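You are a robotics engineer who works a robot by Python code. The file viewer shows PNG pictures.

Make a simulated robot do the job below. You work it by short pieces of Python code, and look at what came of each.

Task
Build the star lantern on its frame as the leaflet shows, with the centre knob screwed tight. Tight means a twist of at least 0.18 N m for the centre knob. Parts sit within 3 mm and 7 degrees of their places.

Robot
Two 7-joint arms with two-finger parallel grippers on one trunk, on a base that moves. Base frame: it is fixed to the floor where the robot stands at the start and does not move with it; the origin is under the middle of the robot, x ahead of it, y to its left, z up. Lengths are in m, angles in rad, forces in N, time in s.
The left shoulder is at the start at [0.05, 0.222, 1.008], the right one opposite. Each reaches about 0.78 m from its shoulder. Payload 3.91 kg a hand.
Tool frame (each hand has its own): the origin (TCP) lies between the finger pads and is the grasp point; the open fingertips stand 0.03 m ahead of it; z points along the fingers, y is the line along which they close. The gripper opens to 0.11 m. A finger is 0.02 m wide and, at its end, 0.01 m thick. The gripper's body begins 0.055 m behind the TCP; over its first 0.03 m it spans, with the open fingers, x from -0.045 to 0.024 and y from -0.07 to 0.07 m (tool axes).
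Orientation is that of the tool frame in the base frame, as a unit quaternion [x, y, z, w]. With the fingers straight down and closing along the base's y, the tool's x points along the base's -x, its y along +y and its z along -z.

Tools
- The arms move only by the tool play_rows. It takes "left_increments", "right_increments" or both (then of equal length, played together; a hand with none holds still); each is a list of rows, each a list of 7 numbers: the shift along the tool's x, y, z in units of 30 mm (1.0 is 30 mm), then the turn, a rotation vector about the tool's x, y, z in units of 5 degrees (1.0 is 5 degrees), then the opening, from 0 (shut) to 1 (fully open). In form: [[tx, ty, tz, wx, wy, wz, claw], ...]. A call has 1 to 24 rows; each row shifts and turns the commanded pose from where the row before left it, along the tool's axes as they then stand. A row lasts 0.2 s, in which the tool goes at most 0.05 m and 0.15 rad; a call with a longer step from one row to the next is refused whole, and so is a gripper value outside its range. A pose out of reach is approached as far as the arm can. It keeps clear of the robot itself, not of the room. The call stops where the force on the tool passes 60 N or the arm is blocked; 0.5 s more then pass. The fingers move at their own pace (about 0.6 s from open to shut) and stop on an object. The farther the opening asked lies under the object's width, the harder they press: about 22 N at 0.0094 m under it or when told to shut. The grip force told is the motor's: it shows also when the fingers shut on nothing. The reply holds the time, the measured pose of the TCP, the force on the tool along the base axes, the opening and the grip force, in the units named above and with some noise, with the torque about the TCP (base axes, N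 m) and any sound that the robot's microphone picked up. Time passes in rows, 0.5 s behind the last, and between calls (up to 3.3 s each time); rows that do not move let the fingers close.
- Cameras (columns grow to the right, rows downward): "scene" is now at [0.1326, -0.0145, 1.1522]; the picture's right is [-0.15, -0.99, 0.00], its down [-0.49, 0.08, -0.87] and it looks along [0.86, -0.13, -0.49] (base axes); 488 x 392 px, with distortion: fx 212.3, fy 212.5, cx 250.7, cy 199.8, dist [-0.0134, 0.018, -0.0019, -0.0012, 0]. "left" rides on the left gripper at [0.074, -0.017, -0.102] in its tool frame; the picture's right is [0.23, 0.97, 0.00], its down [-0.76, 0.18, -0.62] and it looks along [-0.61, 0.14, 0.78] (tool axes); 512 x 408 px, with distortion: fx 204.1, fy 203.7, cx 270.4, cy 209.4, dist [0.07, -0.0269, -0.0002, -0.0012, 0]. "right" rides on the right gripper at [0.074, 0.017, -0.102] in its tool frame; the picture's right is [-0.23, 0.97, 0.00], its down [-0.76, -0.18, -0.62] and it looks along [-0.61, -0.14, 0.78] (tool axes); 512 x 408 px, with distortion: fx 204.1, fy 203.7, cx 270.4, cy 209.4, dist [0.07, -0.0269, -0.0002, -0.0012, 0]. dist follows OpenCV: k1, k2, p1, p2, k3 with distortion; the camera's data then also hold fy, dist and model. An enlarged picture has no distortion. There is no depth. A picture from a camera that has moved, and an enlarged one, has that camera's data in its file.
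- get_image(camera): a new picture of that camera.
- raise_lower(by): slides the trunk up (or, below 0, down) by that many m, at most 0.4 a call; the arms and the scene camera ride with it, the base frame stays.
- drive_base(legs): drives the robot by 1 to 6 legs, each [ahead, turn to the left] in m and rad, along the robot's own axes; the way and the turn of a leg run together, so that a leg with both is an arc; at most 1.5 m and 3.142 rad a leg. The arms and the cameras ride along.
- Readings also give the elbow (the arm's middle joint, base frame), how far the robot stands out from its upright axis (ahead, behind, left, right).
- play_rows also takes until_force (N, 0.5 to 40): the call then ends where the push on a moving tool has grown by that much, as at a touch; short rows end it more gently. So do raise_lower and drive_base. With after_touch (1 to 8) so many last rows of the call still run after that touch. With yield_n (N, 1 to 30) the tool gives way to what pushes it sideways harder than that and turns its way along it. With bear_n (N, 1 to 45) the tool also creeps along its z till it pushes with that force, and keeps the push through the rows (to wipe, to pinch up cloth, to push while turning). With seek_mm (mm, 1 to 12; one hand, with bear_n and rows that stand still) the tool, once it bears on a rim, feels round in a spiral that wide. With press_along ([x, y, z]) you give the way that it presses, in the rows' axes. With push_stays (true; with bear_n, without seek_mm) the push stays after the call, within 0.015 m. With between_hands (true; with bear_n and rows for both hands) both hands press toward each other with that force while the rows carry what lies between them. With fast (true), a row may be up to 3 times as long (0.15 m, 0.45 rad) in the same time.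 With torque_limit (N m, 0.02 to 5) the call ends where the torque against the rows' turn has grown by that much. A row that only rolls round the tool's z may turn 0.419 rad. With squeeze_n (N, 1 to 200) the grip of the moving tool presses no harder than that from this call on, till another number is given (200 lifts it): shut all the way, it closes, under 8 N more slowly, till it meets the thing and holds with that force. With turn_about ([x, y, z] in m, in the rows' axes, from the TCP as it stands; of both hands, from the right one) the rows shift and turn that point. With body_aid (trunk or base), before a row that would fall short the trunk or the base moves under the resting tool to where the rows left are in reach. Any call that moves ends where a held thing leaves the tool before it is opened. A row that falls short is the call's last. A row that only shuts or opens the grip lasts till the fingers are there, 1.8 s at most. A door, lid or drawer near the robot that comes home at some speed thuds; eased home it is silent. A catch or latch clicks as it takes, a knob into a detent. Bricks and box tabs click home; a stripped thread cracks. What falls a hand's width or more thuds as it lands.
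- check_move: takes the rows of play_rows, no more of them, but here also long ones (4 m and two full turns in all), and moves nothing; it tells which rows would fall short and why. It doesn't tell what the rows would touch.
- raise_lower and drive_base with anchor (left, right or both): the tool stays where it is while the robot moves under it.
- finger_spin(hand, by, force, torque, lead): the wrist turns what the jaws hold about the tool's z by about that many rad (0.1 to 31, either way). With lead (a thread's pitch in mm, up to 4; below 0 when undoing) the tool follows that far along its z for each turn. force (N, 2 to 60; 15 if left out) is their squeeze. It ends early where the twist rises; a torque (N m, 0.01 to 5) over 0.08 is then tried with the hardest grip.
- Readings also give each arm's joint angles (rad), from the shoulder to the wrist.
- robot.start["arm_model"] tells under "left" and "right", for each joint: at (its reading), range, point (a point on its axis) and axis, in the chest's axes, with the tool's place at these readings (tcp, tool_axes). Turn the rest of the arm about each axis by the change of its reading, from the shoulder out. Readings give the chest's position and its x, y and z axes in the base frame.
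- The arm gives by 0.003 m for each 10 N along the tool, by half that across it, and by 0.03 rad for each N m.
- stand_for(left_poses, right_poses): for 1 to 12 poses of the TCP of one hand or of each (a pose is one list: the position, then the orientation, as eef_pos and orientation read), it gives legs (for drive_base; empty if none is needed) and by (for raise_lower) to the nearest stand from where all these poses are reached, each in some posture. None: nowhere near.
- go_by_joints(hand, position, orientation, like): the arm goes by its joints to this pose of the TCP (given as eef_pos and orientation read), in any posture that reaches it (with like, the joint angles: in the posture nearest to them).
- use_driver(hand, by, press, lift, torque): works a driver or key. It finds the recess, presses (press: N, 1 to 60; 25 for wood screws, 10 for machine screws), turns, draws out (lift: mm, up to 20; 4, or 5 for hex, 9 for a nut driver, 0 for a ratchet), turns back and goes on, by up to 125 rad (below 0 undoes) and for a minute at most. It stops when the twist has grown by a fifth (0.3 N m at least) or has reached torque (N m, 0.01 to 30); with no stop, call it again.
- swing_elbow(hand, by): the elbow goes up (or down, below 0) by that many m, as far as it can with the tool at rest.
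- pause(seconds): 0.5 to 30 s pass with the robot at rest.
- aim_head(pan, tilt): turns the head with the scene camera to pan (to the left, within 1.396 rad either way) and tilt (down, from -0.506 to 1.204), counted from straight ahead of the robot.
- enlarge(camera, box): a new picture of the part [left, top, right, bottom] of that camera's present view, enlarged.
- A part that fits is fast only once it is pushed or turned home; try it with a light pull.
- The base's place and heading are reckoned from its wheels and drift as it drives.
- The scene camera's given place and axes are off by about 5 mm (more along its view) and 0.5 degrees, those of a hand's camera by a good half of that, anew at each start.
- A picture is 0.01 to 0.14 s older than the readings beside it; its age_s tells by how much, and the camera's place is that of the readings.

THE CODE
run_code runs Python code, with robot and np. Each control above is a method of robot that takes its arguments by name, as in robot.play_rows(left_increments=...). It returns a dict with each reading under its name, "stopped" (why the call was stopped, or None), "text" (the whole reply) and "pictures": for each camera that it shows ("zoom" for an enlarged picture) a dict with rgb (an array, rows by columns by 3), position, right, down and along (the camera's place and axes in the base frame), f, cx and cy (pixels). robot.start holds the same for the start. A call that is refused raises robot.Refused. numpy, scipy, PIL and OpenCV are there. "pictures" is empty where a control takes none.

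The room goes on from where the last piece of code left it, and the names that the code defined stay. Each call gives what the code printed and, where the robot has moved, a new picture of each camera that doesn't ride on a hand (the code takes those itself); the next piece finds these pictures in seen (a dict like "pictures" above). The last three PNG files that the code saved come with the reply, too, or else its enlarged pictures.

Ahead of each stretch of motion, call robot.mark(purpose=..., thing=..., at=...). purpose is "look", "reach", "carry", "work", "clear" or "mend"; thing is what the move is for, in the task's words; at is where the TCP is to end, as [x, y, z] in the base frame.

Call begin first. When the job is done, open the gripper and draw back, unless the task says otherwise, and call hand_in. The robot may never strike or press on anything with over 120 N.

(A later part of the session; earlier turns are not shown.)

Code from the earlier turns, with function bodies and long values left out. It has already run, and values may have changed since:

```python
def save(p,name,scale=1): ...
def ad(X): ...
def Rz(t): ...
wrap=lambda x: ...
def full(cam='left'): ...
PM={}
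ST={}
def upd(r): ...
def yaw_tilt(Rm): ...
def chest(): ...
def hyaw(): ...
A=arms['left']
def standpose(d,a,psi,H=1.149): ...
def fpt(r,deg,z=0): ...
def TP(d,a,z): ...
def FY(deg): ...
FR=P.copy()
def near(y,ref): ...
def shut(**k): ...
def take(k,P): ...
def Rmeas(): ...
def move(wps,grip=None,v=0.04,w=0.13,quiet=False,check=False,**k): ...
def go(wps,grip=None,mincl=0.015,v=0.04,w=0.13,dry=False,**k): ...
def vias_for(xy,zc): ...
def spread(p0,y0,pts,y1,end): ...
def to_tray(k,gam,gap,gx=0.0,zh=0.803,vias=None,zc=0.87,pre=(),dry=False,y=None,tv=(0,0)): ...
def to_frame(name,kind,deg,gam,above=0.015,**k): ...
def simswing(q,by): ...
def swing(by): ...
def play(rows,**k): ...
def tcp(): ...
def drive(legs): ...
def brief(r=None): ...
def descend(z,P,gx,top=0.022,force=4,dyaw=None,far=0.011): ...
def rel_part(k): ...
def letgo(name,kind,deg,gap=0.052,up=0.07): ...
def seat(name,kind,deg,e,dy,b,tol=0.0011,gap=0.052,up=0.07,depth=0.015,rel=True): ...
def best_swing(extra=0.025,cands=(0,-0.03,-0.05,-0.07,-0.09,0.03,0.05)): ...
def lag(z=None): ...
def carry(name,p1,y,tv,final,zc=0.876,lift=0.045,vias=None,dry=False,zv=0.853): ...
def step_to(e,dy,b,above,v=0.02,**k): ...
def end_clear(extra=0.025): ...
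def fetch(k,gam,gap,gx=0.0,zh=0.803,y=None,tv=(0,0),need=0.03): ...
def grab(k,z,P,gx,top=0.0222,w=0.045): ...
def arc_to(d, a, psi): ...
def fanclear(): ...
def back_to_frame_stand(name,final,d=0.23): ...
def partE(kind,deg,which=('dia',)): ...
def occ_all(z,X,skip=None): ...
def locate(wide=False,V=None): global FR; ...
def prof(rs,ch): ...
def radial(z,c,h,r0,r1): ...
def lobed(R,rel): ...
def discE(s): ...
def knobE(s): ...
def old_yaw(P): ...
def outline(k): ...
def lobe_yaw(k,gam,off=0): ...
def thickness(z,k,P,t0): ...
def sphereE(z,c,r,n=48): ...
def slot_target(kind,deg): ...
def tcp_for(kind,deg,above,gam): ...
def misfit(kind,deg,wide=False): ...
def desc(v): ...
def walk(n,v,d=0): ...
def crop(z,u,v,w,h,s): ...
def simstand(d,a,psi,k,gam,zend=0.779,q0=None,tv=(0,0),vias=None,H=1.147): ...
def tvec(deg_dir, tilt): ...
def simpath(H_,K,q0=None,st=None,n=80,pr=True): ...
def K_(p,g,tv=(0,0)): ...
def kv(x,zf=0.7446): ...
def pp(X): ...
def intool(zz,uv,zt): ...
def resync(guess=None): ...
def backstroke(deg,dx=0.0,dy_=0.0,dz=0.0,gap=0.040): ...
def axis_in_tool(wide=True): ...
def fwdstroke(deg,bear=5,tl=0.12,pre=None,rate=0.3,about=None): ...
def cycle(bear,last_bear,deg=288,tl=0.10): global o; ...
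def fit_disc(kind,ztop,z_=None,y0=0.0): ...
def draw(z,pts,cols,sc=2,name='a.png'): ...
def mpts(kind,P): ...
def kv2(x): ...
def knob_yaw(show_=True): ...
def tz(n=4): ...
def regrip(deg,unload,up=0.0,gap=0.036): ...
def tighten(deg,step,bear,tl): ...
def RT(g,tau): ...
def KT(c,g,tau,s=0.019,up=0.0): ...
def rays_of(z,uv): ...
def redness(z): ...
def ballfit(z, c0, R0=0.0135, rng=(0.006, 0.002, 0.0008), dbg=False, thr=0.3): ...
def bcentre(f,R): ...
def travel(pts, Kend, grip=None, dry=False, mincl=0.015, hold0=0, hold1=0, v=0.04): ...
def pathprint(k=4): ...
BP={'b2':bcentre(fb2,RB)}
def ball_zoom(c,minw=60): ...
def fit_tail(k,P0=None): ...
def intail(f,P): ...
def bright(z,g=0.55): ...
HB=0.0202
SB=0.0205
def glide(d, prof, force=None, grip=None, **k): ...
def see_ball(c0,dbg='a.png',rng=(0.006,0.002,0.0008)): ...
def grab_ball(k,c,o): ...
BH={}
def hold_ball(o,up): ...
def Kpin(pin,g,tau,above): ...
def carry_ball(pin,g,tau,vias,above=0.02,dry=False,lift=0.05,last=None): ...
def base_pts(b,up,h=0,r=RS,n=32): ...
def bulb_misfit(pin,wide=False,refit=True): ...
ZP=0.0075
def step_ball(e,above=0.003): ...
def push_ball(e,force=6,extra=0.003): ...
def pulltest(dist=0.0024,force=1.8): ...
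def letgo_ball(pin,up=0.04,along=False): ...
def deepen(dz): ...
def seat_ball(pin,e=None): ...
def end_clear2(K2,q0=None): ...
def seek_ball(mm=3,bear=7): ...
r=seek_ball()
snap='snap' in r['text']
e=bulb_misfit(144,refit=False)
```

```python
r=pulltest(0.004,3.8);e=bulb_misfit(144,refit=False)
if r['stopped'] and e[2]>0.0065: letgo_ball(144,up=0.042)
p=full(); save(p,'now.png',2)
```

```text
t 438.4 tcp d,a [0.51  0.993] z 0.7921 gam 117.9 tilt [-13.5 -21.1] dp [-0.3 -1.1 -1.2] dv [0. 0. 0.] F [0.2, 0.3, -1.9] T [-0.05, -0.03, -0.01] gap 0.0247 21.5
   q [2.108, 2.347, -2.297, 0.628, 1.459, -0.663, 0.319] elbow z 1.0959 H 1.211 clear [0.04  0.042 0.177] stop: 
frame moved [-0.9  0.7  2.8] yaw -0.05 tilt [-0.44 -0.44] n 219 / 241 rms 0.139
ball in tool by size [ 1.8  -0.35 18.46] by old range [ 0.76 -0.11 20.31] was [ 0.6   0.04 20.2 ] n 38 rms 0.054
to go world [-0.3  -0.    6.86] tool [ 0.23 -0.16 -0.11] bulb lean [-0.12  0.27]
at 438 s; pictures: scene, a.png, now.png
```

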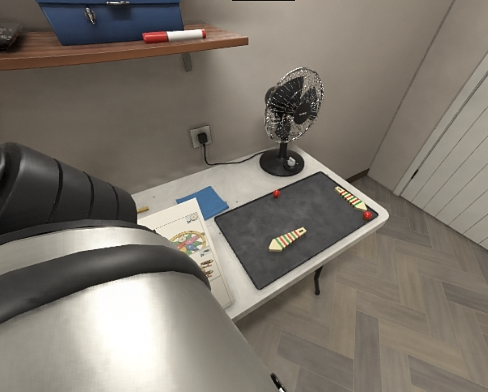

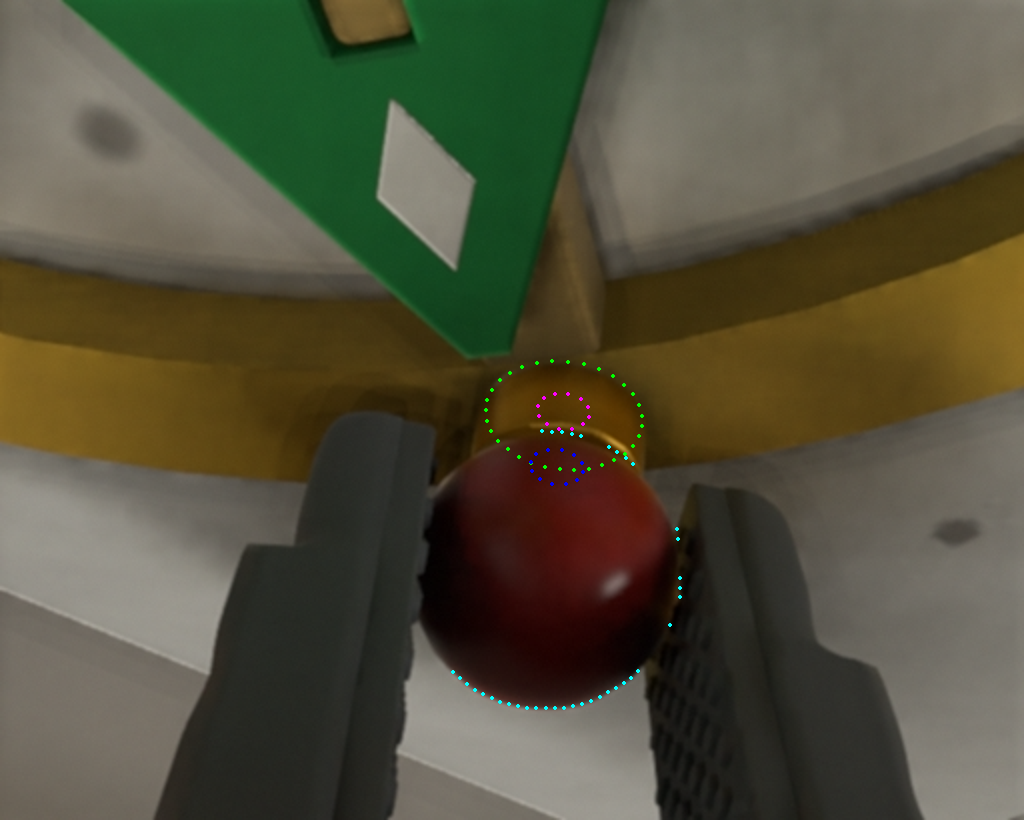

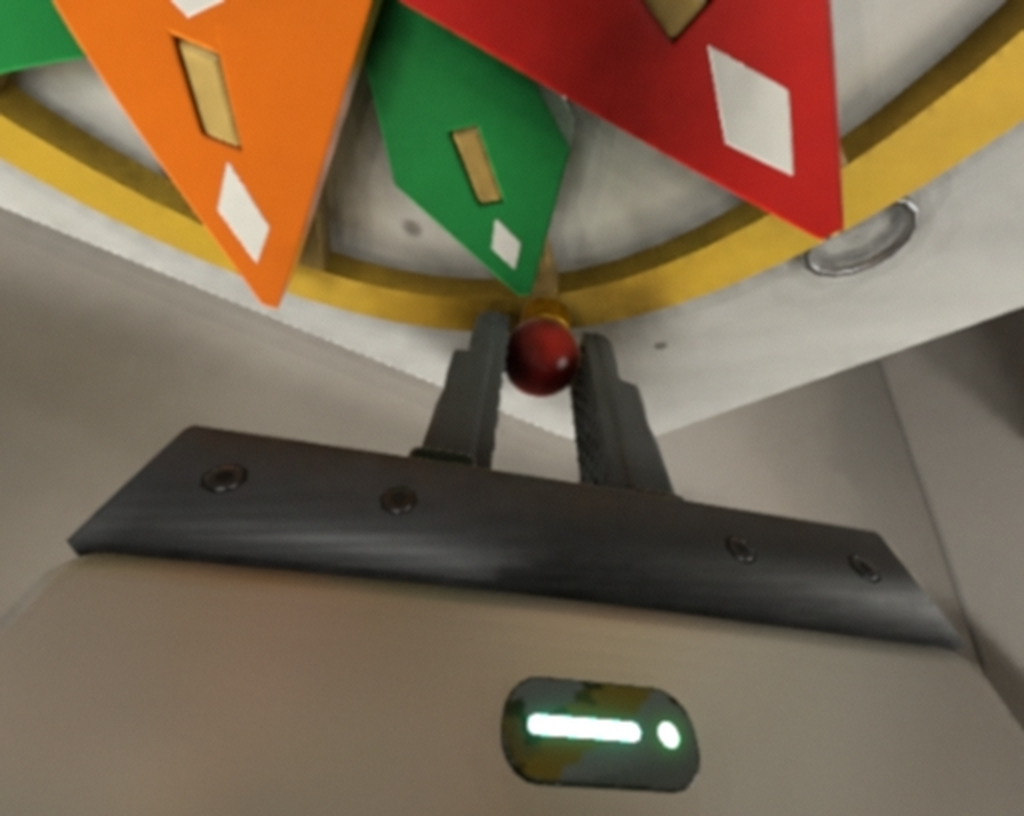

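```python
r=glide(np.array([0,0,-0.0042]),[(0,(i+1)/3) for i in range(3)],force=2.5)
e=bulb_misfit(144,refit=False)
if ST['left_ft_force'][2]>-1.0: letgo_ball(144,up=0.042)
p=full(); save(p,'now.png',2)
```

```text
t 439.8 tcp d,a [0.509 0.994] z 0.7903 gam 118.0 tilt [-13.5 -21.1] dp [-0.2  0.4  0. ] dv [0.01 0.02 0.03] F [1.1, 0.6, 1.0] T [-0.01, 0.05, -0.03] gap 0.0247 21.9
   q [2.129, 2.342, -2.3, 0.6, 1.461, -0.663, 0.298] elbow z 1.0951 H 1.211 clear [0.038 0.04  0.177] stop: stopped in row 3 (left hand): the force on the tool changed by as much as w
frame moved [-0.3 -0.7 -2.4] yaw 0.00 tilt [-0.06  0.03] n 221 / 241 rms 0.143
ball in tool by size [ 2.1  -0.48 18.03] by old range [ 0.81 -0.17 20.34] was [ 0.6   0.04 20.2 ] n 39 rms 0.058
to go world [-0.38  0.04  8.08] tool [ 0.31 -0.17 -0.14] bulb lean [-0.05  0.14]
t 441.5 tcp d,a [0.512 0.994] z 0.8319 gam 118.0 tilt [-13.4 -21.2] dp [ 1.9 -2.3 -0.4] dv [ 0.11 -0.01  0.05] F [0.3, 0.6, -0.1] T [0.0, -0.02, -0.03] gap 0.0397 0.1
   q [1.936, 2.37, -2.206, 0.796, 1.45, -0.714, 0.429] elbow z 1.1269 H 1.211 clear [0.07  0.066 0.184] stop: 
frame moved [ 0.7 -0.7 -0.5] yaw 0.20 tilt [-0.02 -0.16] n 185 / 198 rms 0.106
ball [0.517 0.996] z 0.7721 in tool [20.2   1.28 56.26] n 40 rms 0.063
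bulb vs place: by size [-0.69  0.38  1.17] at nominal height [ 0.29 -0.05  0.  ]
at 441 s; pictures: scene, a.png, now.png
```

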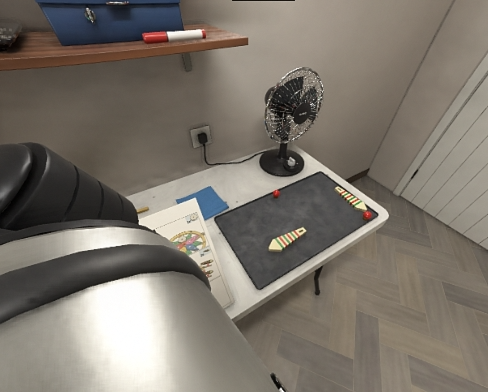

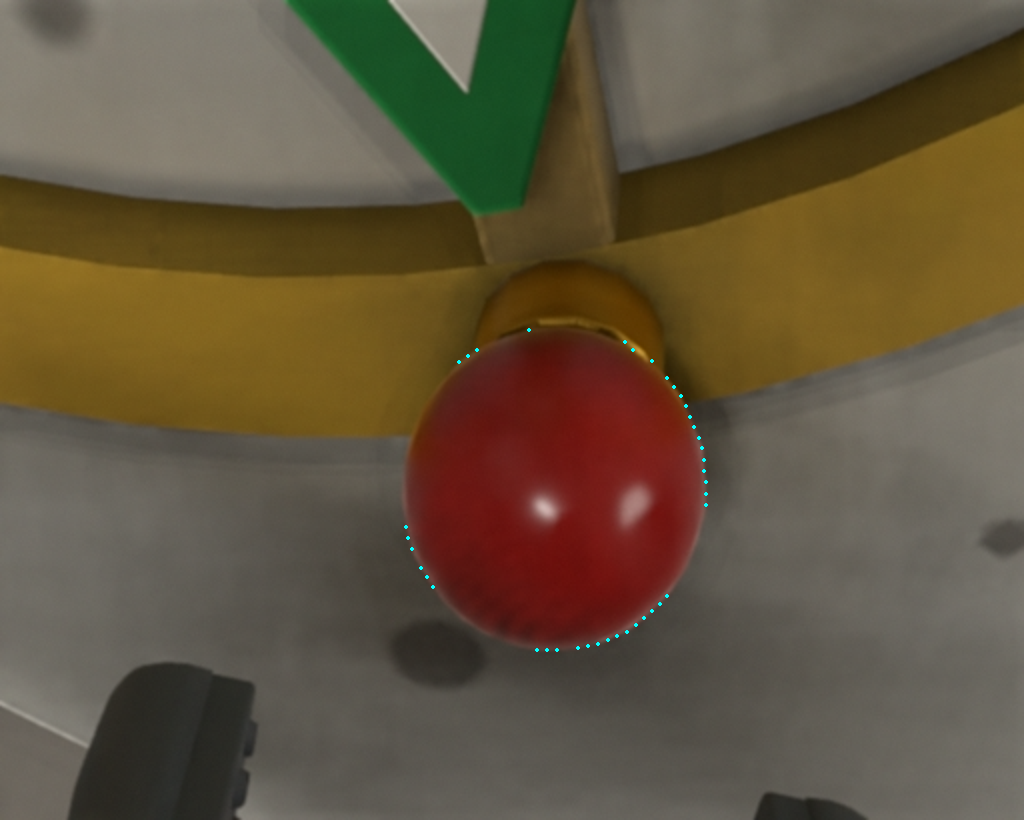

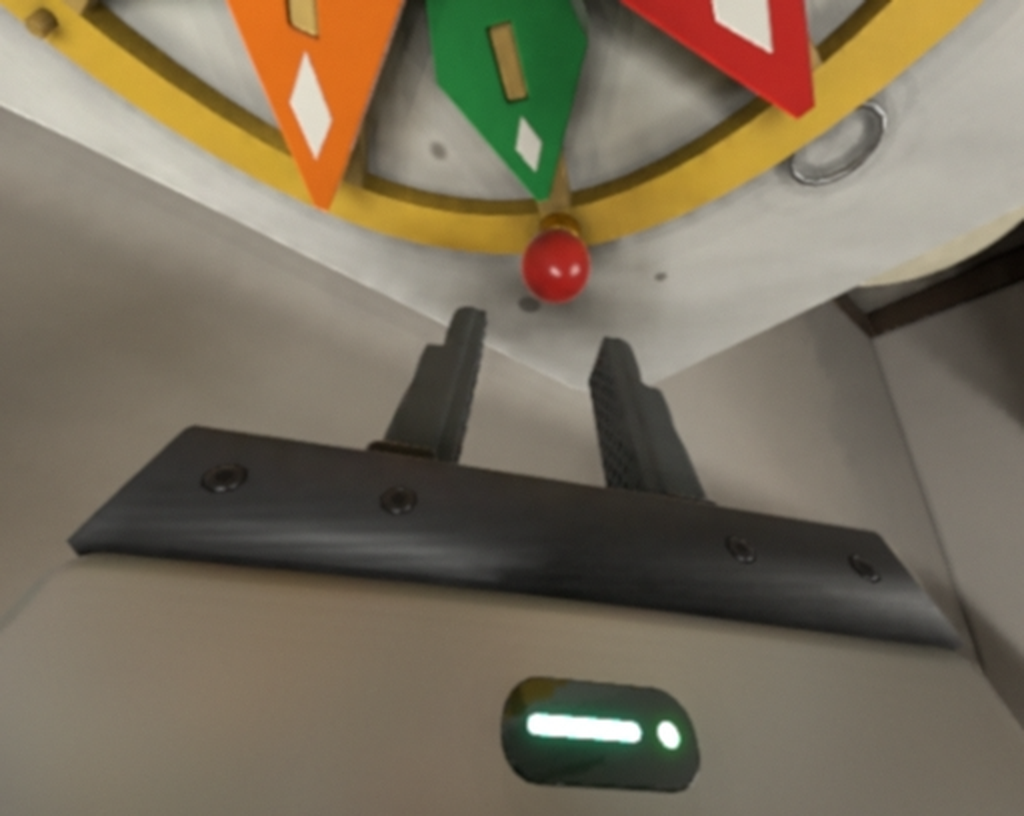

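```python
BP['b3']=np.r_[PM['b3'][:2]+(BP['b5'][:2]-PM['b5'][:2]),0.765];print(ad(BP['b3'])[::-1])
vi=[TP(0.50,0.90,0.868),TP(0.45,0.66,0.872),TP(0.36,0.43,0.865),TP(0.28,0.27,0.842)]
for g_ in(45,65):
    travel(vi,KT(BP['b3'],g_,25,s=SB+0.036),grip=0.040/0.11,dry=True,hold1=1);fanclear();s=end_clear2(KT(BP['b3'],g_,25,s=SB))
    K=KT(fpt(0.138,72,FR[2]+HB),100,25,s=SB);Ka=KT(BP['b3'],g_,25,s=SB)
    def Kv(p,g): return KT(p,g,25,s=0)
    simpath(chest()[0][2],[Ka,Ka+[0,0,0.05,0,0,0],Kv(TP(0.38,0.42,0.86),g_+12),Kv(TP(0.49,0.66,0.86),90),Kv(TP(0.545,0.81,0.845),100),K+[0,0,0.03,0,0,0],K],s['q'])
print(ad(fpt(0.138,72))[::-1])
```

```text
[0.292 0.23 ]
sim rows 22 w 0.13 cl [0.071 0.066 0.066] err 0.0000 q [ 1.52  0.82 -2.34  1.25  1.22 -0.6   1.37] marg 0.14 step 0.06 elz 1.186 | every row is in reach
fan clearance 0.116
   with descent [0.071 0.066 0.066] err 0.0000 [ 1.39  0.73 -2.31  1.06  1.33 -0.53  1.26]
  cl [0.061 0.068 0.088] end [0.061 0.068 0.205] err 0.0000 marg 0.04 [ 2.13  2.18 -2.52  0.85  1.41 -0.61  0.47]
sim rows 22 w 0.13 cl [0.071 0.066 0.068] err 0.0000 q [ 1.48  0.72 -2.3   1.17  1.26 -0.78  1.67] marg 0.14 step 0.06 elz 1.178 | every row is in reach
fan clearance 0.122
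   with descent [0.071 0.066 0.068] err 0.0000 [ 1.37  0.65 -2.27  0.97  1.34 -0.71  1.58]
  cl [0.064 0.071 0.092] end [0.064 0.071 0.205] err 0.0000 marg 0.03 [ 2.12  2.17 -2.54  0.85  1.43 -0.6   0.48]
[0.558 0.839]
at 441 s; pictures: scene
```

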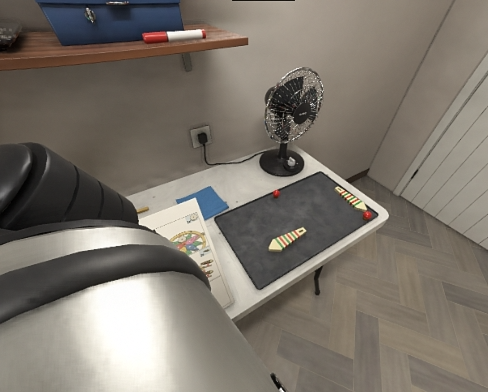

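```python
robot.mark(purpose='reach',thing='red bulb',at=[float(x) for x in KT(BP['b3'],65,25,s=SB)[:3]])
travel(vi,KT(BP['b3'],65,25,s=SB+0.036),grip=0.040/0.11,hold1=1)
c,o,z,f=see_ball(BP['b3'],rng=(0.009,0.003,0.0008))
p=full(); save(p,'now.png',2)
```

```text
sim rows 22 w 0.13 cl [0.071 0.066 0.068] err 0.0000 q [ 1.48  0.72 -2.3   1.17  1.26 -0.78  1.67] marg 0.14 step 0.06 elz 1.178 | every row is in reach
t 446.3 tcp d,a [0.271 0.242] z 0.8177 gam 65.0 tilt [-24.8  -2.4] dp [ 0.3 -0.   1.5] dv [ 0.08 -0.03  0.12] F [0.7, -0.3, 0.1] T [0.0, 0.03, 0.01] gap 0.0397 0.1
   q [1.388, 0.778, -2.08, 1.168, 1.161, -0.88, 1.62] elbow z 1.1609 H 1.2087 clear [0.11  0.116 0.227] stop: 
   end error [ 0.1 -0.   0.6]
ball [0.297 0.225] z 0.7642 in tool [-5.79 -2.25 60.46] n 65 rms 0.082
at 446 s; pictures: scene, a.png, now.png
```

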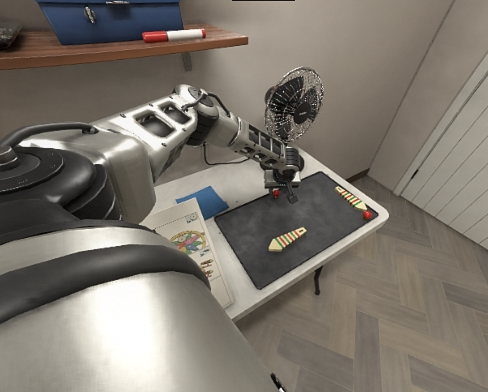

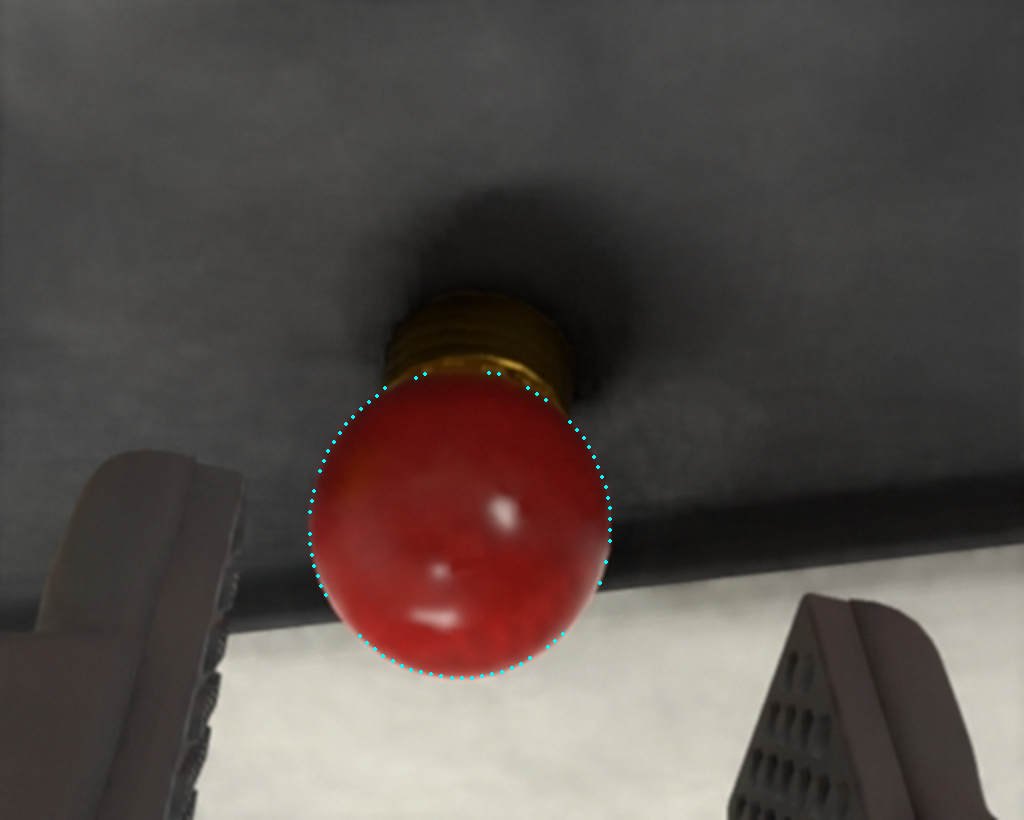

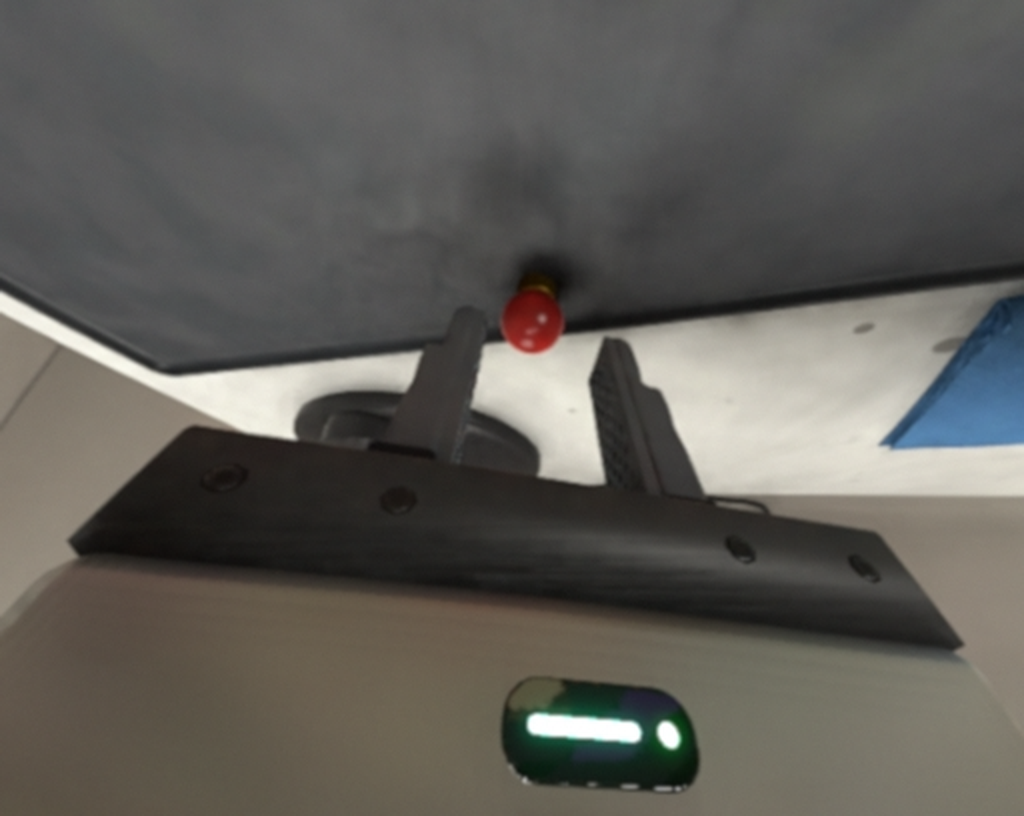

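```python
c,o,ok=grab_ball('b3',c,o)
if ok:
    hold_ball(o,BH['up']);deepen(0.0008);print(BH['o'])
    vi=[TP(0.38,0.42,0.858),TP(0.49,0.66,0.86),TP(0.545,0.815,0.842)]
    carry_ball(72,95,25,vi,dry=True);end_clear(0.03);pathprint()
```

```text
t 448.4 tcp d,a [0.289 0.227] z 0.7818 gam 65.0 tilt [-24.8  -2.4] dp [-1.6 -1.2 -1.2] dv [ 0.06 -0.02  0.11] F [-0.5, -0.2, 0.7] T [0.02, 0.03, 0.0] gap 0.0397 0.0
   q [1.262, 0.672, -2.033, 0.894, 1.25, -0.787, 1.473] elbow z 1.1283 H 1.2087 clear [0.085 0.096 0.244] stop: 
ball [0.298 0.224] z 0.7643 in tool [-0.28  1.58 18.99] n 65 rms 0.066
t 449.1 tcp d,a [0.29  0.229] z 0.7817 gam 65.0 tilt [-24.8  -2.4] dp [-0.4 -0.4 -1.2] dv [ 0.05 -0.02  0.09] F [0.3, 0.3, -0.3] T [-0.01, 0.03, -0.01] gap 0.0249 21.6
   q [1.262, 0.679, -2.033, 0.904, 1.244, -0.785, 1.478] elbow z 1.1246 H 1.2087 clear [0.085 0.095 0.242] stop: 
ball [0.296 0.225] z 0.7649 in tool [-0.54 -0.08 18.63] n 53 rms 0.070
[-0.001   0.      0.0194]
sim rows 20 w 0.13 cl [0.086 0.096 0.09 ] err 0.0000 q [ 1.85  2.1  -2.51  0.94  1.71 -0.51  0.37] marg 0.05 step 0.07 elz 1.154 | every row is in reach
   with descent [0.061 0.069 0.09 ] err 0.0000 q4 0.82
    [0.29  0.229] 0.783 65.0 25.0
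    [0.291 0.231] 0.813 65.1 25.0
    [0.302 0.253] 0.844 66.3 24.9
    [0.322 0.298] 0.851 68.6 24.9
    [0.344 0.342] 0.855 70.9 24.9
    [0.365 0.387] 0.857 73.3 25.0
    [0.386 0.432] 0.858 75.6 25.0
    [0.407 0.477] 0.859 77.9 25.0
    [0.428 0.522] 0.859 80.2 25.0
    [0.449 0.567] 0.86 82.5 25.0
    [0.47  0.613] 0.86 84.9 25.0
    [0.489 0.658] 0.86 87.2 25.0
    [0.508 0.704] 0.858 89.9 25.0
    [0.525 0.751] 0.854 92.6 25.0
    [0.54  0.797] 0.846 94.7 25.0
    [0.548 0.832] 0.826 95.0 25.0
at 449 s; pictures: scene, a.png
```

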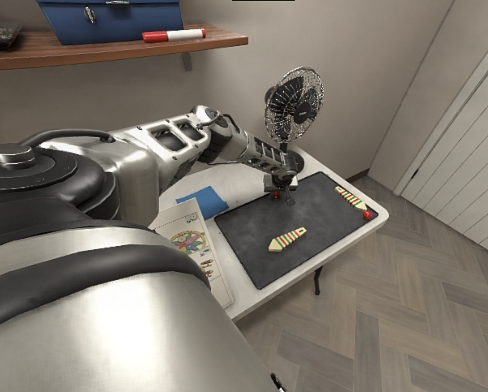

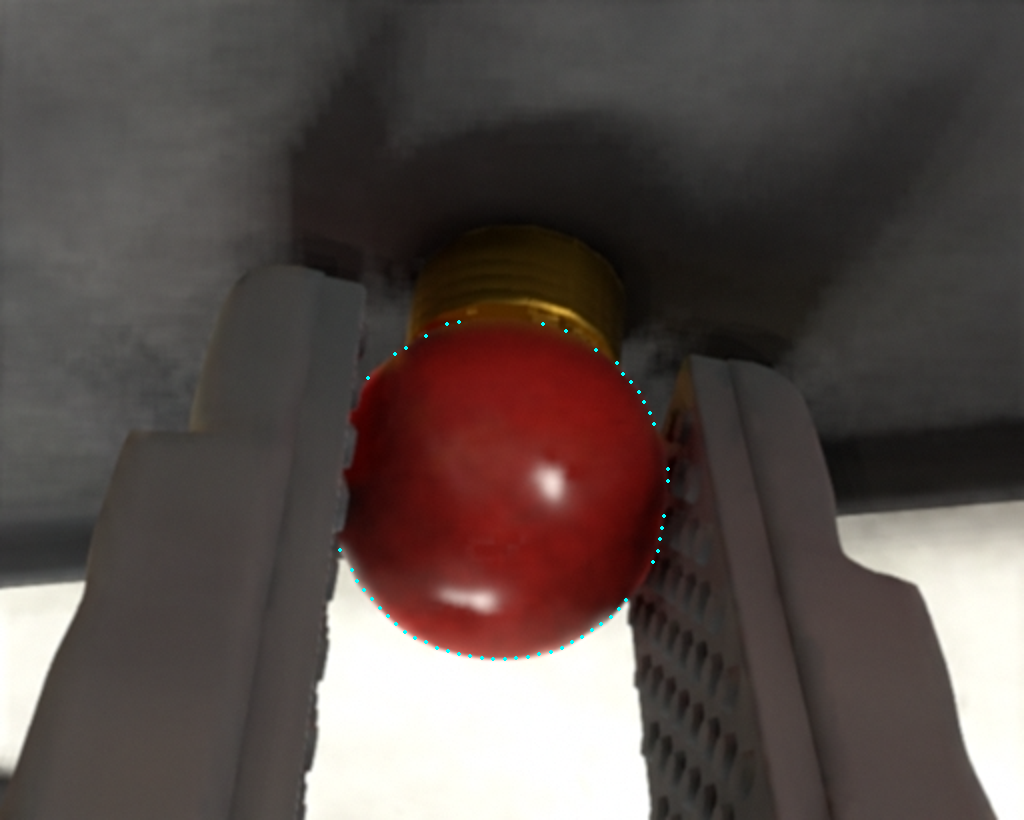

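```python
carry_ball(72,95,25,vi)
e=bulb_misfit(72,True,refit=False)
p=full(); save(p,'now.png',2)
ST['Qd']=np.array([np.r_[tcp()[0],hyaw(),yaw_tilt(tcp()[1])[1]]]*2);s=end_clear(0.03)
```

```text
sim rows 20 w 0.13 cl [0.086 0.096 0.09 ] err 0.0000 q [ 1.85  2.1  -2.51  0.94  1.71 -0.51  0.37] marg 0.05 step 0.07 elz 1.154 | every row is in reach
t 453.8 tcp d,a [0.55  0.836] z 0.8108 gam 95.0 tilt [-20.2 -14.5] dp [-1.3 -3.  -4.8] dv [ 0.15 -0.02  0.07] F [1.1, 0.6, 0.3] T [-0.02, -0.02, 0.01] gap 0.0248 22.4
   q [1.948, 2.119, -2.522, 0.909, 1.634, -0.543, 0.367] elbow z 1.144 H 1.2115 clear [0.092 0.097 0.209] stop: 
   end error [-0.5 -1.2 -1.9]
frame moved [ 0.2  1.  -0.1] yaw -0.18 tilt [-0.06  0.03] n 251 / 258 rms 0.103
ball in tool by size [ 2.11 -0.69 15.1 ] by old range [-0.54 -0.08 19.74] was [-1.04  0.03 19.43] n 35 rms 0.053
to go world [ -0.09   3.55 -15.24] tool [ 2.67  1.99 -1.24] bulb lean [-0.19  0.01]
   with descent [0.056 0.064 0.204] err 0.0000 q4 0.80
at 454 s; pictures: scene, a.png, now.png
```

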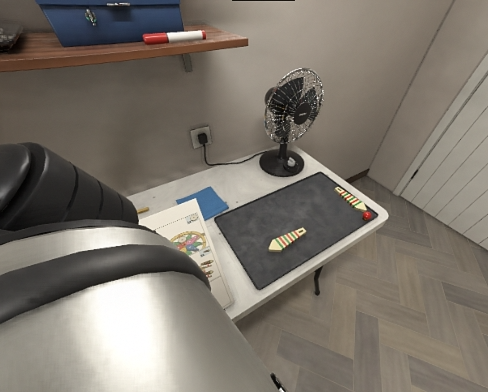

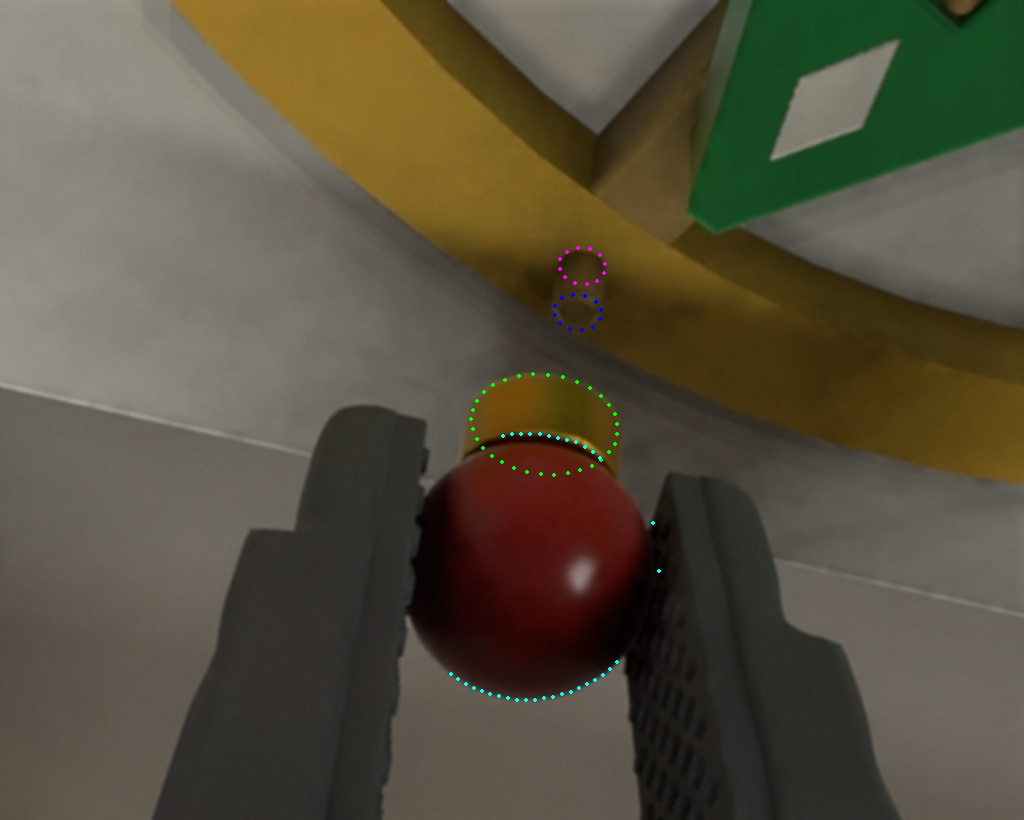

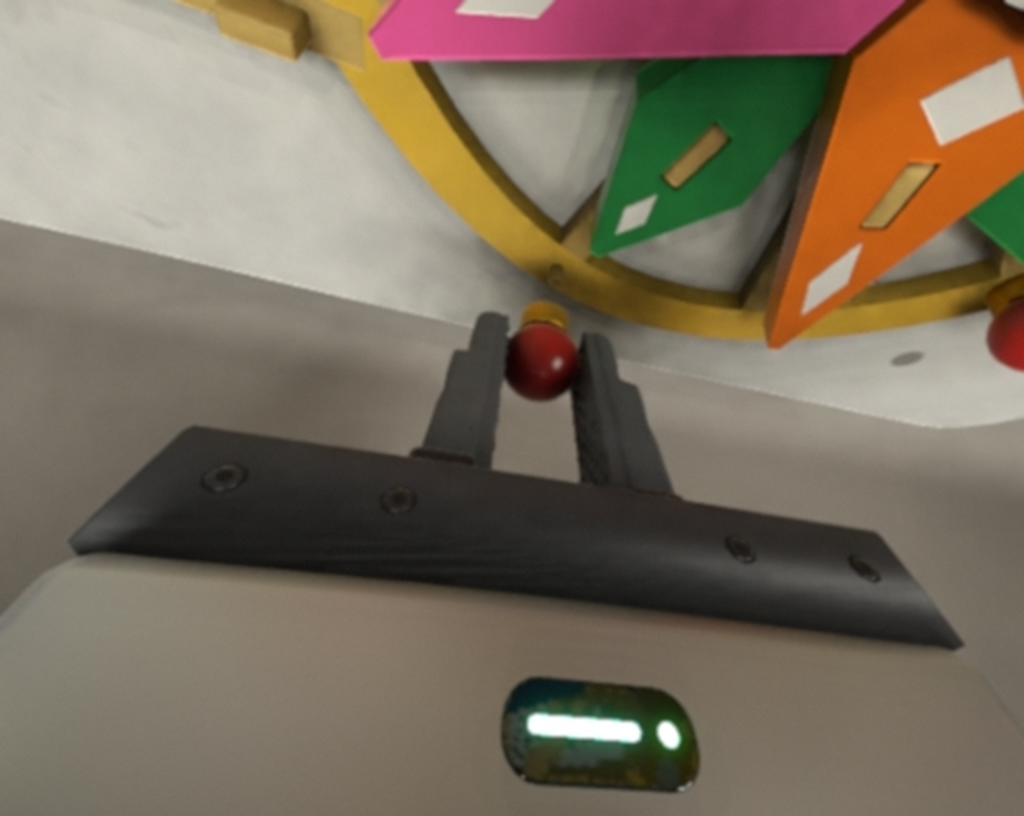

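```python
def seat_ball(pin,e):
    step_ball(e,0.004);e=bulb_misfit(pin,refit=False)
    if np.hypot(*e[:2])>0.003: print('CHECK');return e,False
    r=push_ball(e);snap='snap' in r['text'];e=bulb_misfit(pin,refit=False)
    if not snap and e[2]<0.003 and np.hypot(*e[:2])<0.003:
        robot.mark(purpose='work',thing='red bulb',at=[float(x) for x in tcp()[0]+e-[0,0,ZP]])
        r=seek_ball();snap='snap' in r['text'];e=bulb_misfit(pin,refit=False)
    print('snap',snap,'in by',round(e[2]*1000,1),'F',ST['left_ft_force']);return e,snap
e,snap=seat_ball(72,e)
```

```text
t 454.5 tcp d,a [0.549 0.84 ] z 0.8029 gam 95.2 tilt [-20.3 -14.5] dp [ 1.8 -1.8  0.5] dv [0.01 0.04 0.13] F [-0.5, -0.3, -1.1] T [0.0, 0.02, -0.01] gap 0.0248 22.2
   q [2.025, 2.152, -2.515, 0.883, 1.567, -0.569, 0.346] elbow z 1.1299 H 1.2117 clear [0.078 0.083 0.204] stop: 
frame moved [-0.1 -0.4  1. ] yaw -0.05 tilt [-0.04  0.07] n 255 / 257 rms 0.09
ball in tool by size [-0.7   0.04 19.  ] by old range [-0.97  0.1  19.46] was [-1.04  0.03 19.43] n 51 rms 0.058
to go world [-1.71  0.44 -5.85] tool [ 1.23 -1.14 -0.57] bulb lean [-0.11  0.07]
t 456.3 tcp d,a [0.545 0.839] z 0.7946 gam 95.3 tilt [-20.3 -14.8] dp [0.6 0.4 0. ] dv [-0.02 -0.2   0.26] F [0.7, 0.2, 3.1] T [-0.03, -0.04, 0.01] gap 0.0248 22.0
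   q [2.119, 2.21, -2.463, 0.876, 1.424, -0.614, 0.344] elbow z 1.1114 H 1.2129 clear [0.059 0.065 0.201] stop: stopped in row 6 (left hand): the force on the tool changed by as much as w
frame moved [-0.1  0.5 -0.7] yaw 0.03 tilt [0.06 0.04] n 282 / 286 rms 0.12
ball in tool by size [-0.73  0.04 19.03] by old range [-0.97  0.1  19.46] was [-1.04  0.03 19.43] n 43 rms 0.069
to go world [ 0.73 -1.6   1.3 ] tool [-1.56 -0.33  0.73] bulb lean [-0.29  0.17]
t 460.1 tcp d,a [0.548 0.84 ] z 0.7874 gam 94.7 tilt [-20.5 -14.3] dp [0.6 0.4 0. ] dv [-0.02 -0.2   0.26] F [0.0, 0.4, 2.0] T [0.0, -0.02, 0.01] gap 0.0248 22.0
   q [2.176, 2.208, -2.484, 0.822, 1.442, -0.621, 0.279] elbow z 1.1037 H 1.2128 clear [0.052 0.059 0.202] stop: stopped in row 2 (left hand): it sank and bears again, or is held from two 
    ['the left tool went since the first touch: [0.0011, -0.0015, -0.0068]', 'heard: snap']
stopped in row 2 (left hand): it sank and bears again, or is held from two sides; the commanded pose is now the measured one ['the left tool went since the first touch: [0.0011, -0.0015, -0.0068]', 'heard: snap']
frame moved [ 0.2  0.5 -0.2] yaw -0.01 tilt [-0.04  0.14] n 257 / 262 rms 0.114
ball in tool by size [-0.45 -0.04 18.64] by old range [-0.94  0.07 19.49] was [-1.04  0.03 19.43] n 48 rms 0.066
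to go world [-0.53  0.54  8.12] tool [ 0.67 -0.13 -0.31] bulb lean [0.08 0.01]
snap True in by 8.1 F [0.0, 0.4, 2.0]
at 460 s; pictures: scene, a.png
```

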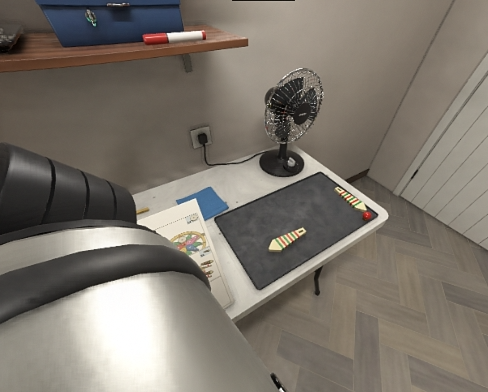

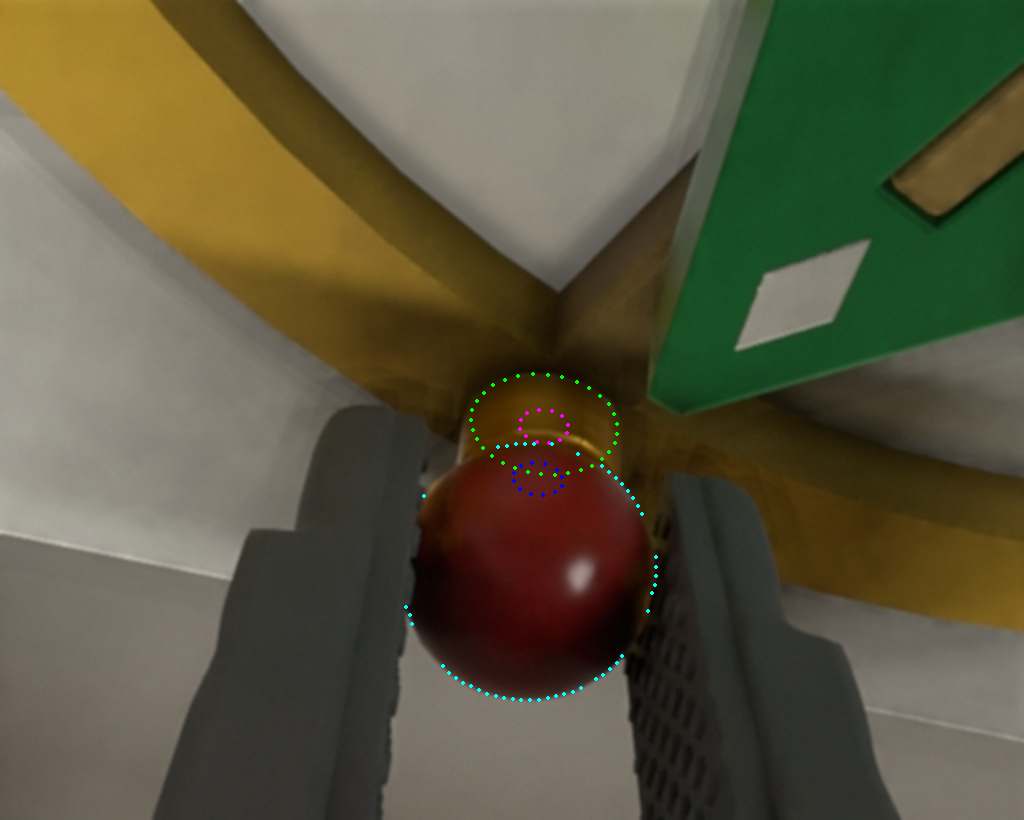

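```python
z0=FR[2];r=pulltest(0.002,3.0);e=bulb_misfit(72,refit=False);print('frame rise',(FR[2]-z0)*1000)
if e[2]>0.0065 and ST['left_ft_force'][2]>-2.5: letgo_ball(72,up=0.042)
p=full(); save(p,'now.png',2)
```

```text
t 461.3 tcp d,a [0.547 0.84 ] z 0.7875 gam 94.8 tilt [-20.3 -14.3] dp [-0.7  0.3  0. ] dv [0.12 0.09 0.26] F [-1.4, 0.6, -0.2] T [-0.01, 0.01, 0.0] gap 0.0248 21.3
   q [2.199, 2.224, -2.449, 0.819, 1.398, -0.646, 0.269] elbow z 1.0994 H 1.2126 clear [0.046 0.055 0.203] stop: stopped in row 3 (left hand): the force on the tool changed by as much as w
frame moved [-0.6 -0.2 -0.1] yaw 0.13 tilt [-0.09  0.08] n 258 / 263 rms 0.111
ball in tool by size [-0.51 -0.03 18.71] by old range [-0.95  0.07 19.48] was [-1.04  0.03 19.43] n 49 rms 0.068
to go world [-0.52  0.52  7.95] tool [ 0.66 -0.13 -0.31] bulb lean [0.06 0.03]
frame rise -0.09690897258640696
t 462.9 tcp d,a [0.548 0.839] z 0.8319 gam 94.7 tilt [-20.3 -14.3] dp [-1.  -0.5  2.4] dv [0.1  0.08 0.22] F [0.4, 0.3, 0.4] T [0.02, 0.01, -0.02] gap 0.0397 0.1
   q [2.033, 2.251, -2.264, 0.984, 1.335, -0.737, 0.36] elbow z 1.1261 H 1.2133 clear [0.068 0.074 0.208] stop: 
frame moved [-0.1 -0.   0.5] yaw -0.15 tilt [-0.05  0.06] n 279 / 289 rms 0.104
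ball [0.556 0.839] z 0.7710 in tool [18.46  0.71 58.81] n 62 rms 0.067
bulb vs place: by size [ 0.37 -0.04 -0.35] at nominal height [0.15 0.19 0.  ]
at 463 s; pictures: scene, a.png, now.png
```

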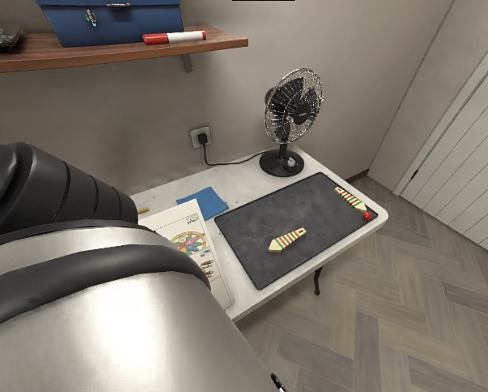

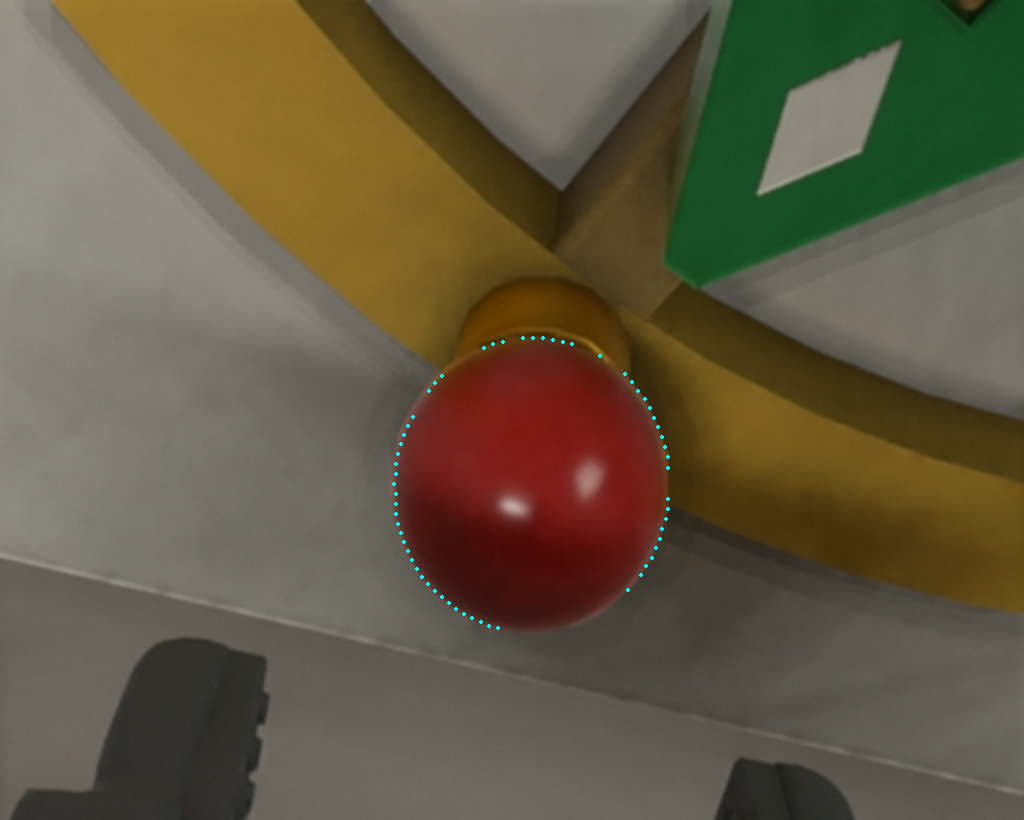

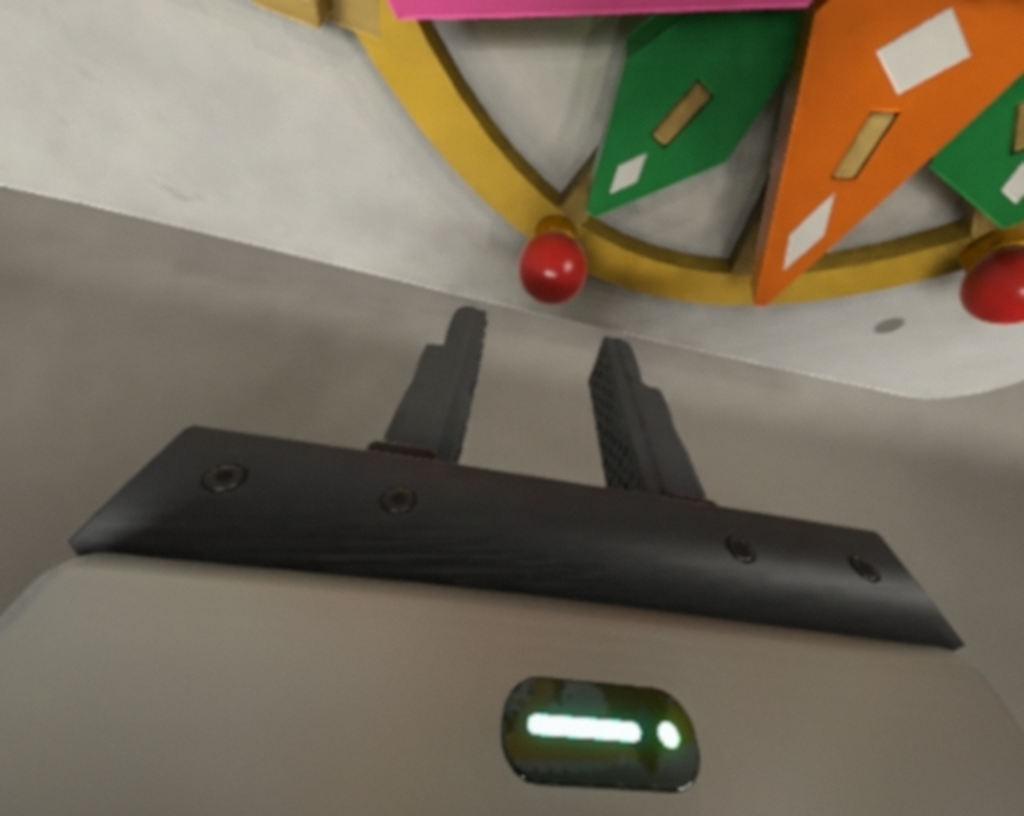

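```python
BP['b4']=np.r_[PM['b4'][:2]+(BP['b5'][:2]-PM['b5'][:2]),0.765];print('b4',ad(BP['b4'])[::-1],'t2',ad(PM['t2'][:3])[::-1],np.degrees(wrap(PM['t2'][3]-FY(0))),'t1',np.degrees(wrap(PM['t1'][3]-FY(0))))
print([ (ad(np.r_[fpt(0,0)[:2]+Rz(FR[3])[:2,:2]@slot_target('tail',s_)[0][:2],0])[::-1],slot_target('tail',s_)) for s_ in(1,-1)])
def Kv(p,g,t=0): return KT(p,g,t,s=0)
def startK(st,q):
    c,Rb=standpose(*st);p,R_=A.fk(q)[:2];y_,tv_=yaw_tilt(Rb@R_);return np.r_[c+Rb@p,hyaw()+wrap(y_-hyaw()),tv_]
qn=np.array(ST['left_joint angles'])
def tailpt(side,gx,z): 
    t=slot_target('tail',side)[0];return np.r_[FR[:2]+Rz(FR[3])[:2,:2]@(t[:2]+[gx,0]),z]
def gp(k,gx,z): return np.r_[PM[k][:2]+Rz(PM[k][3])[:2,:2]@[gx,0],z]
for st in[(-0.226,0.66,-83.5,1.2),(-0.224,0.635,-84,1.2),(-0.222,0.615,-87,1.2),(-0.219,0.548,-91,1.2)]:
  for tau in(15,25):
    print(st,tau,'shoulder',ad(standpose(*st)[0]+standpose(*st)[1]@[0.05,0.222,0])[::-1])
    K0=startK(st,qn);Kb=KT(BP['b4'],10,tau,s=SB)
    s=simpath(st[3],[K0,Kv(TP(0.40,0.48,0.87),65,tau),Kv(TP(0.22,0.24,0.865),30,tau),Kb+[0,0,0.04,0,0,0],Kb],qn,st)
    Kp=KT(fpt(0.138,288,FR[2]+HB),-60,tau,s=SB)
    s=simpath(st[3],[Kb,Kb+[0,0,0.05,0,0,0],Kv(TP(0.24,0.28,0.865),0,tau),Kv(TP(0.37,0.52,0.87),-30,tau),Kv(TP(0.35,0.75,0.865),-55,tau),Kp+[0,0,0.04,0,0,0],Kp],s['q'],st)
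```

```text
b4 [0.042 0.021] t2 [ 0.188 -0.007] -86.24136027979722 t1 -176.26207416649592
[(array([0.504, 0.757]), (array([0.128 , 0.0849, 0.012 ]), 0)), (array([0.335, 0.769]), (array([ 0.128 , -0.0849,  0.012 ]), 0))]
(-0.226, 0.66, -83.5, 1.2) 15 shoulder [0.    0.635]
  cl [0.059 0.069 0.094] end [0.177 0.227 0.399] err 0.0198 marg 0.15 [ 1.21  0.04 -1.97  0.18  1.87 -0.88  0.16]
  cl [0.111 0.056 0.038] end [0.138 0.056 0.038] err 0.0198 marg 0.00 [ 1.53  2.52 -2.47  1.37  2.05 -0.91 -2.67]
(-0.226, 0.66, -83.5, 1.2) 25 shoulder [0.    0.635]
  cl [0.059 0.069 0.078] end [0.166 0.21  0.398] err 0.0000 marg 0.00 [ 1.24  0.14 -2.08  0.43  1.76 -0.63  0.4 ]
  cl [0.077 0.047 0.052] end [0.095 0.047 0.052] err 0.0000 marg 0.00 [ 1.72  2.53 -2.41  1.14  2.01 -1.24 -2.76]
(-0.224, 0.635, -84, 1.2) 15 shoulder [0.002 0.608]
  cl [0.06  0.07  0.094] end [0.177 0.234 0.416] err 0.0000 marg 0.17 [ 1.24  0.14 -2.    0.39  1.81 -0.84  0.3 ]
  cl [0.102 0.057 0.038] end [0.139 0.057 0.038] err 0.0000 marg 0.00 [ 1.52  2.52 -2.52  1.29  2.16 -0.91 -2.79]
(-0.224, 0.635, -84, 1.2) 25 shoulder [0.002 0.608]
  cl [0.06  0.07  0.078] end [0.173 0.226 0.398] err 0.0000 marg 0.00 [ 1.34  0.28 -2.21  0.79  1.58 -0.56  0.73]
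  cl [0.079 0.047 0.052] end [0.094 0.047 0.052] err 0.0000 marg 0.00 [ 1.72  2.53 -2.44  1.05  2.06 -1.26 -2.86]
(-0.222, 0.615, -87, 1.2) 15 shoulder [0.002 0.577]
  cl [0.063 0.073 0.091] end [0.182 0.248 0.416] err 0.0000 marg 0.18 [ 1.34  0.37 -2.1   0.82  1.67 -0.75  0.59]
  cl [0.103 0.059 0.04 ] end [0.134 0.059 0.043] err 0.0054 marg 0.00 [ 1.54  2.56 -2.56  1.17  2.25 -0.95 -2.92]
(-0.222, 0.615, -87, 1.2) 25 shoulder [0.002 0.577]
  cl [0.063 0.07  0.075] end [0.186 0.255 0.398] err 0.0000 marg 0.00 [ 1.43  0.41 -2.31  1.04  1.4  -0.51  1.02]
  cl [0.084 0.049 0.052] end [0.089 0.049 0.052] err 0.0000 marg 0.00 [ 1.73  2.55 -2.51  0.9   2.15 -1.28 -3.  ]
(-0.219, 0.548, -91, 1.2) 15 shoulder [0.002 0.494]
  cl [0.067 0.078 0.091] end [0.215 0.312 0.416] err 0.0000 marg 0.07 [ 1.48  0.64 -2.27  1.37  1.35 -0.66  1.07]
  cl [0.109 0.071 0.069] end [0.114 0.071 0.073] err 0.0741 marg -0.01 [ 1.62  2.58 -2.56  0.95  2.26 -1.07 -2.99]
(-0.219, 0.548, -91, 1.2) 25 shoulder [0.002 0.494]
  cl [0.067 0.063 0.074] end [0.215 0.313 0.398] err 0.0000 marg 0.00 [ 1.51  0.65 -2.37  1.5   0.89 -0.59  1.53]
  cl [0.096 0.063 0.063] end [0.096 0.063 0.063] err 0.0756 marg -0.01 [ 1.69  2.58 -2.54  0.85  2.22 -1.29 -3.01]
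at 463 s; pictures: none, as the robot has not moved
```

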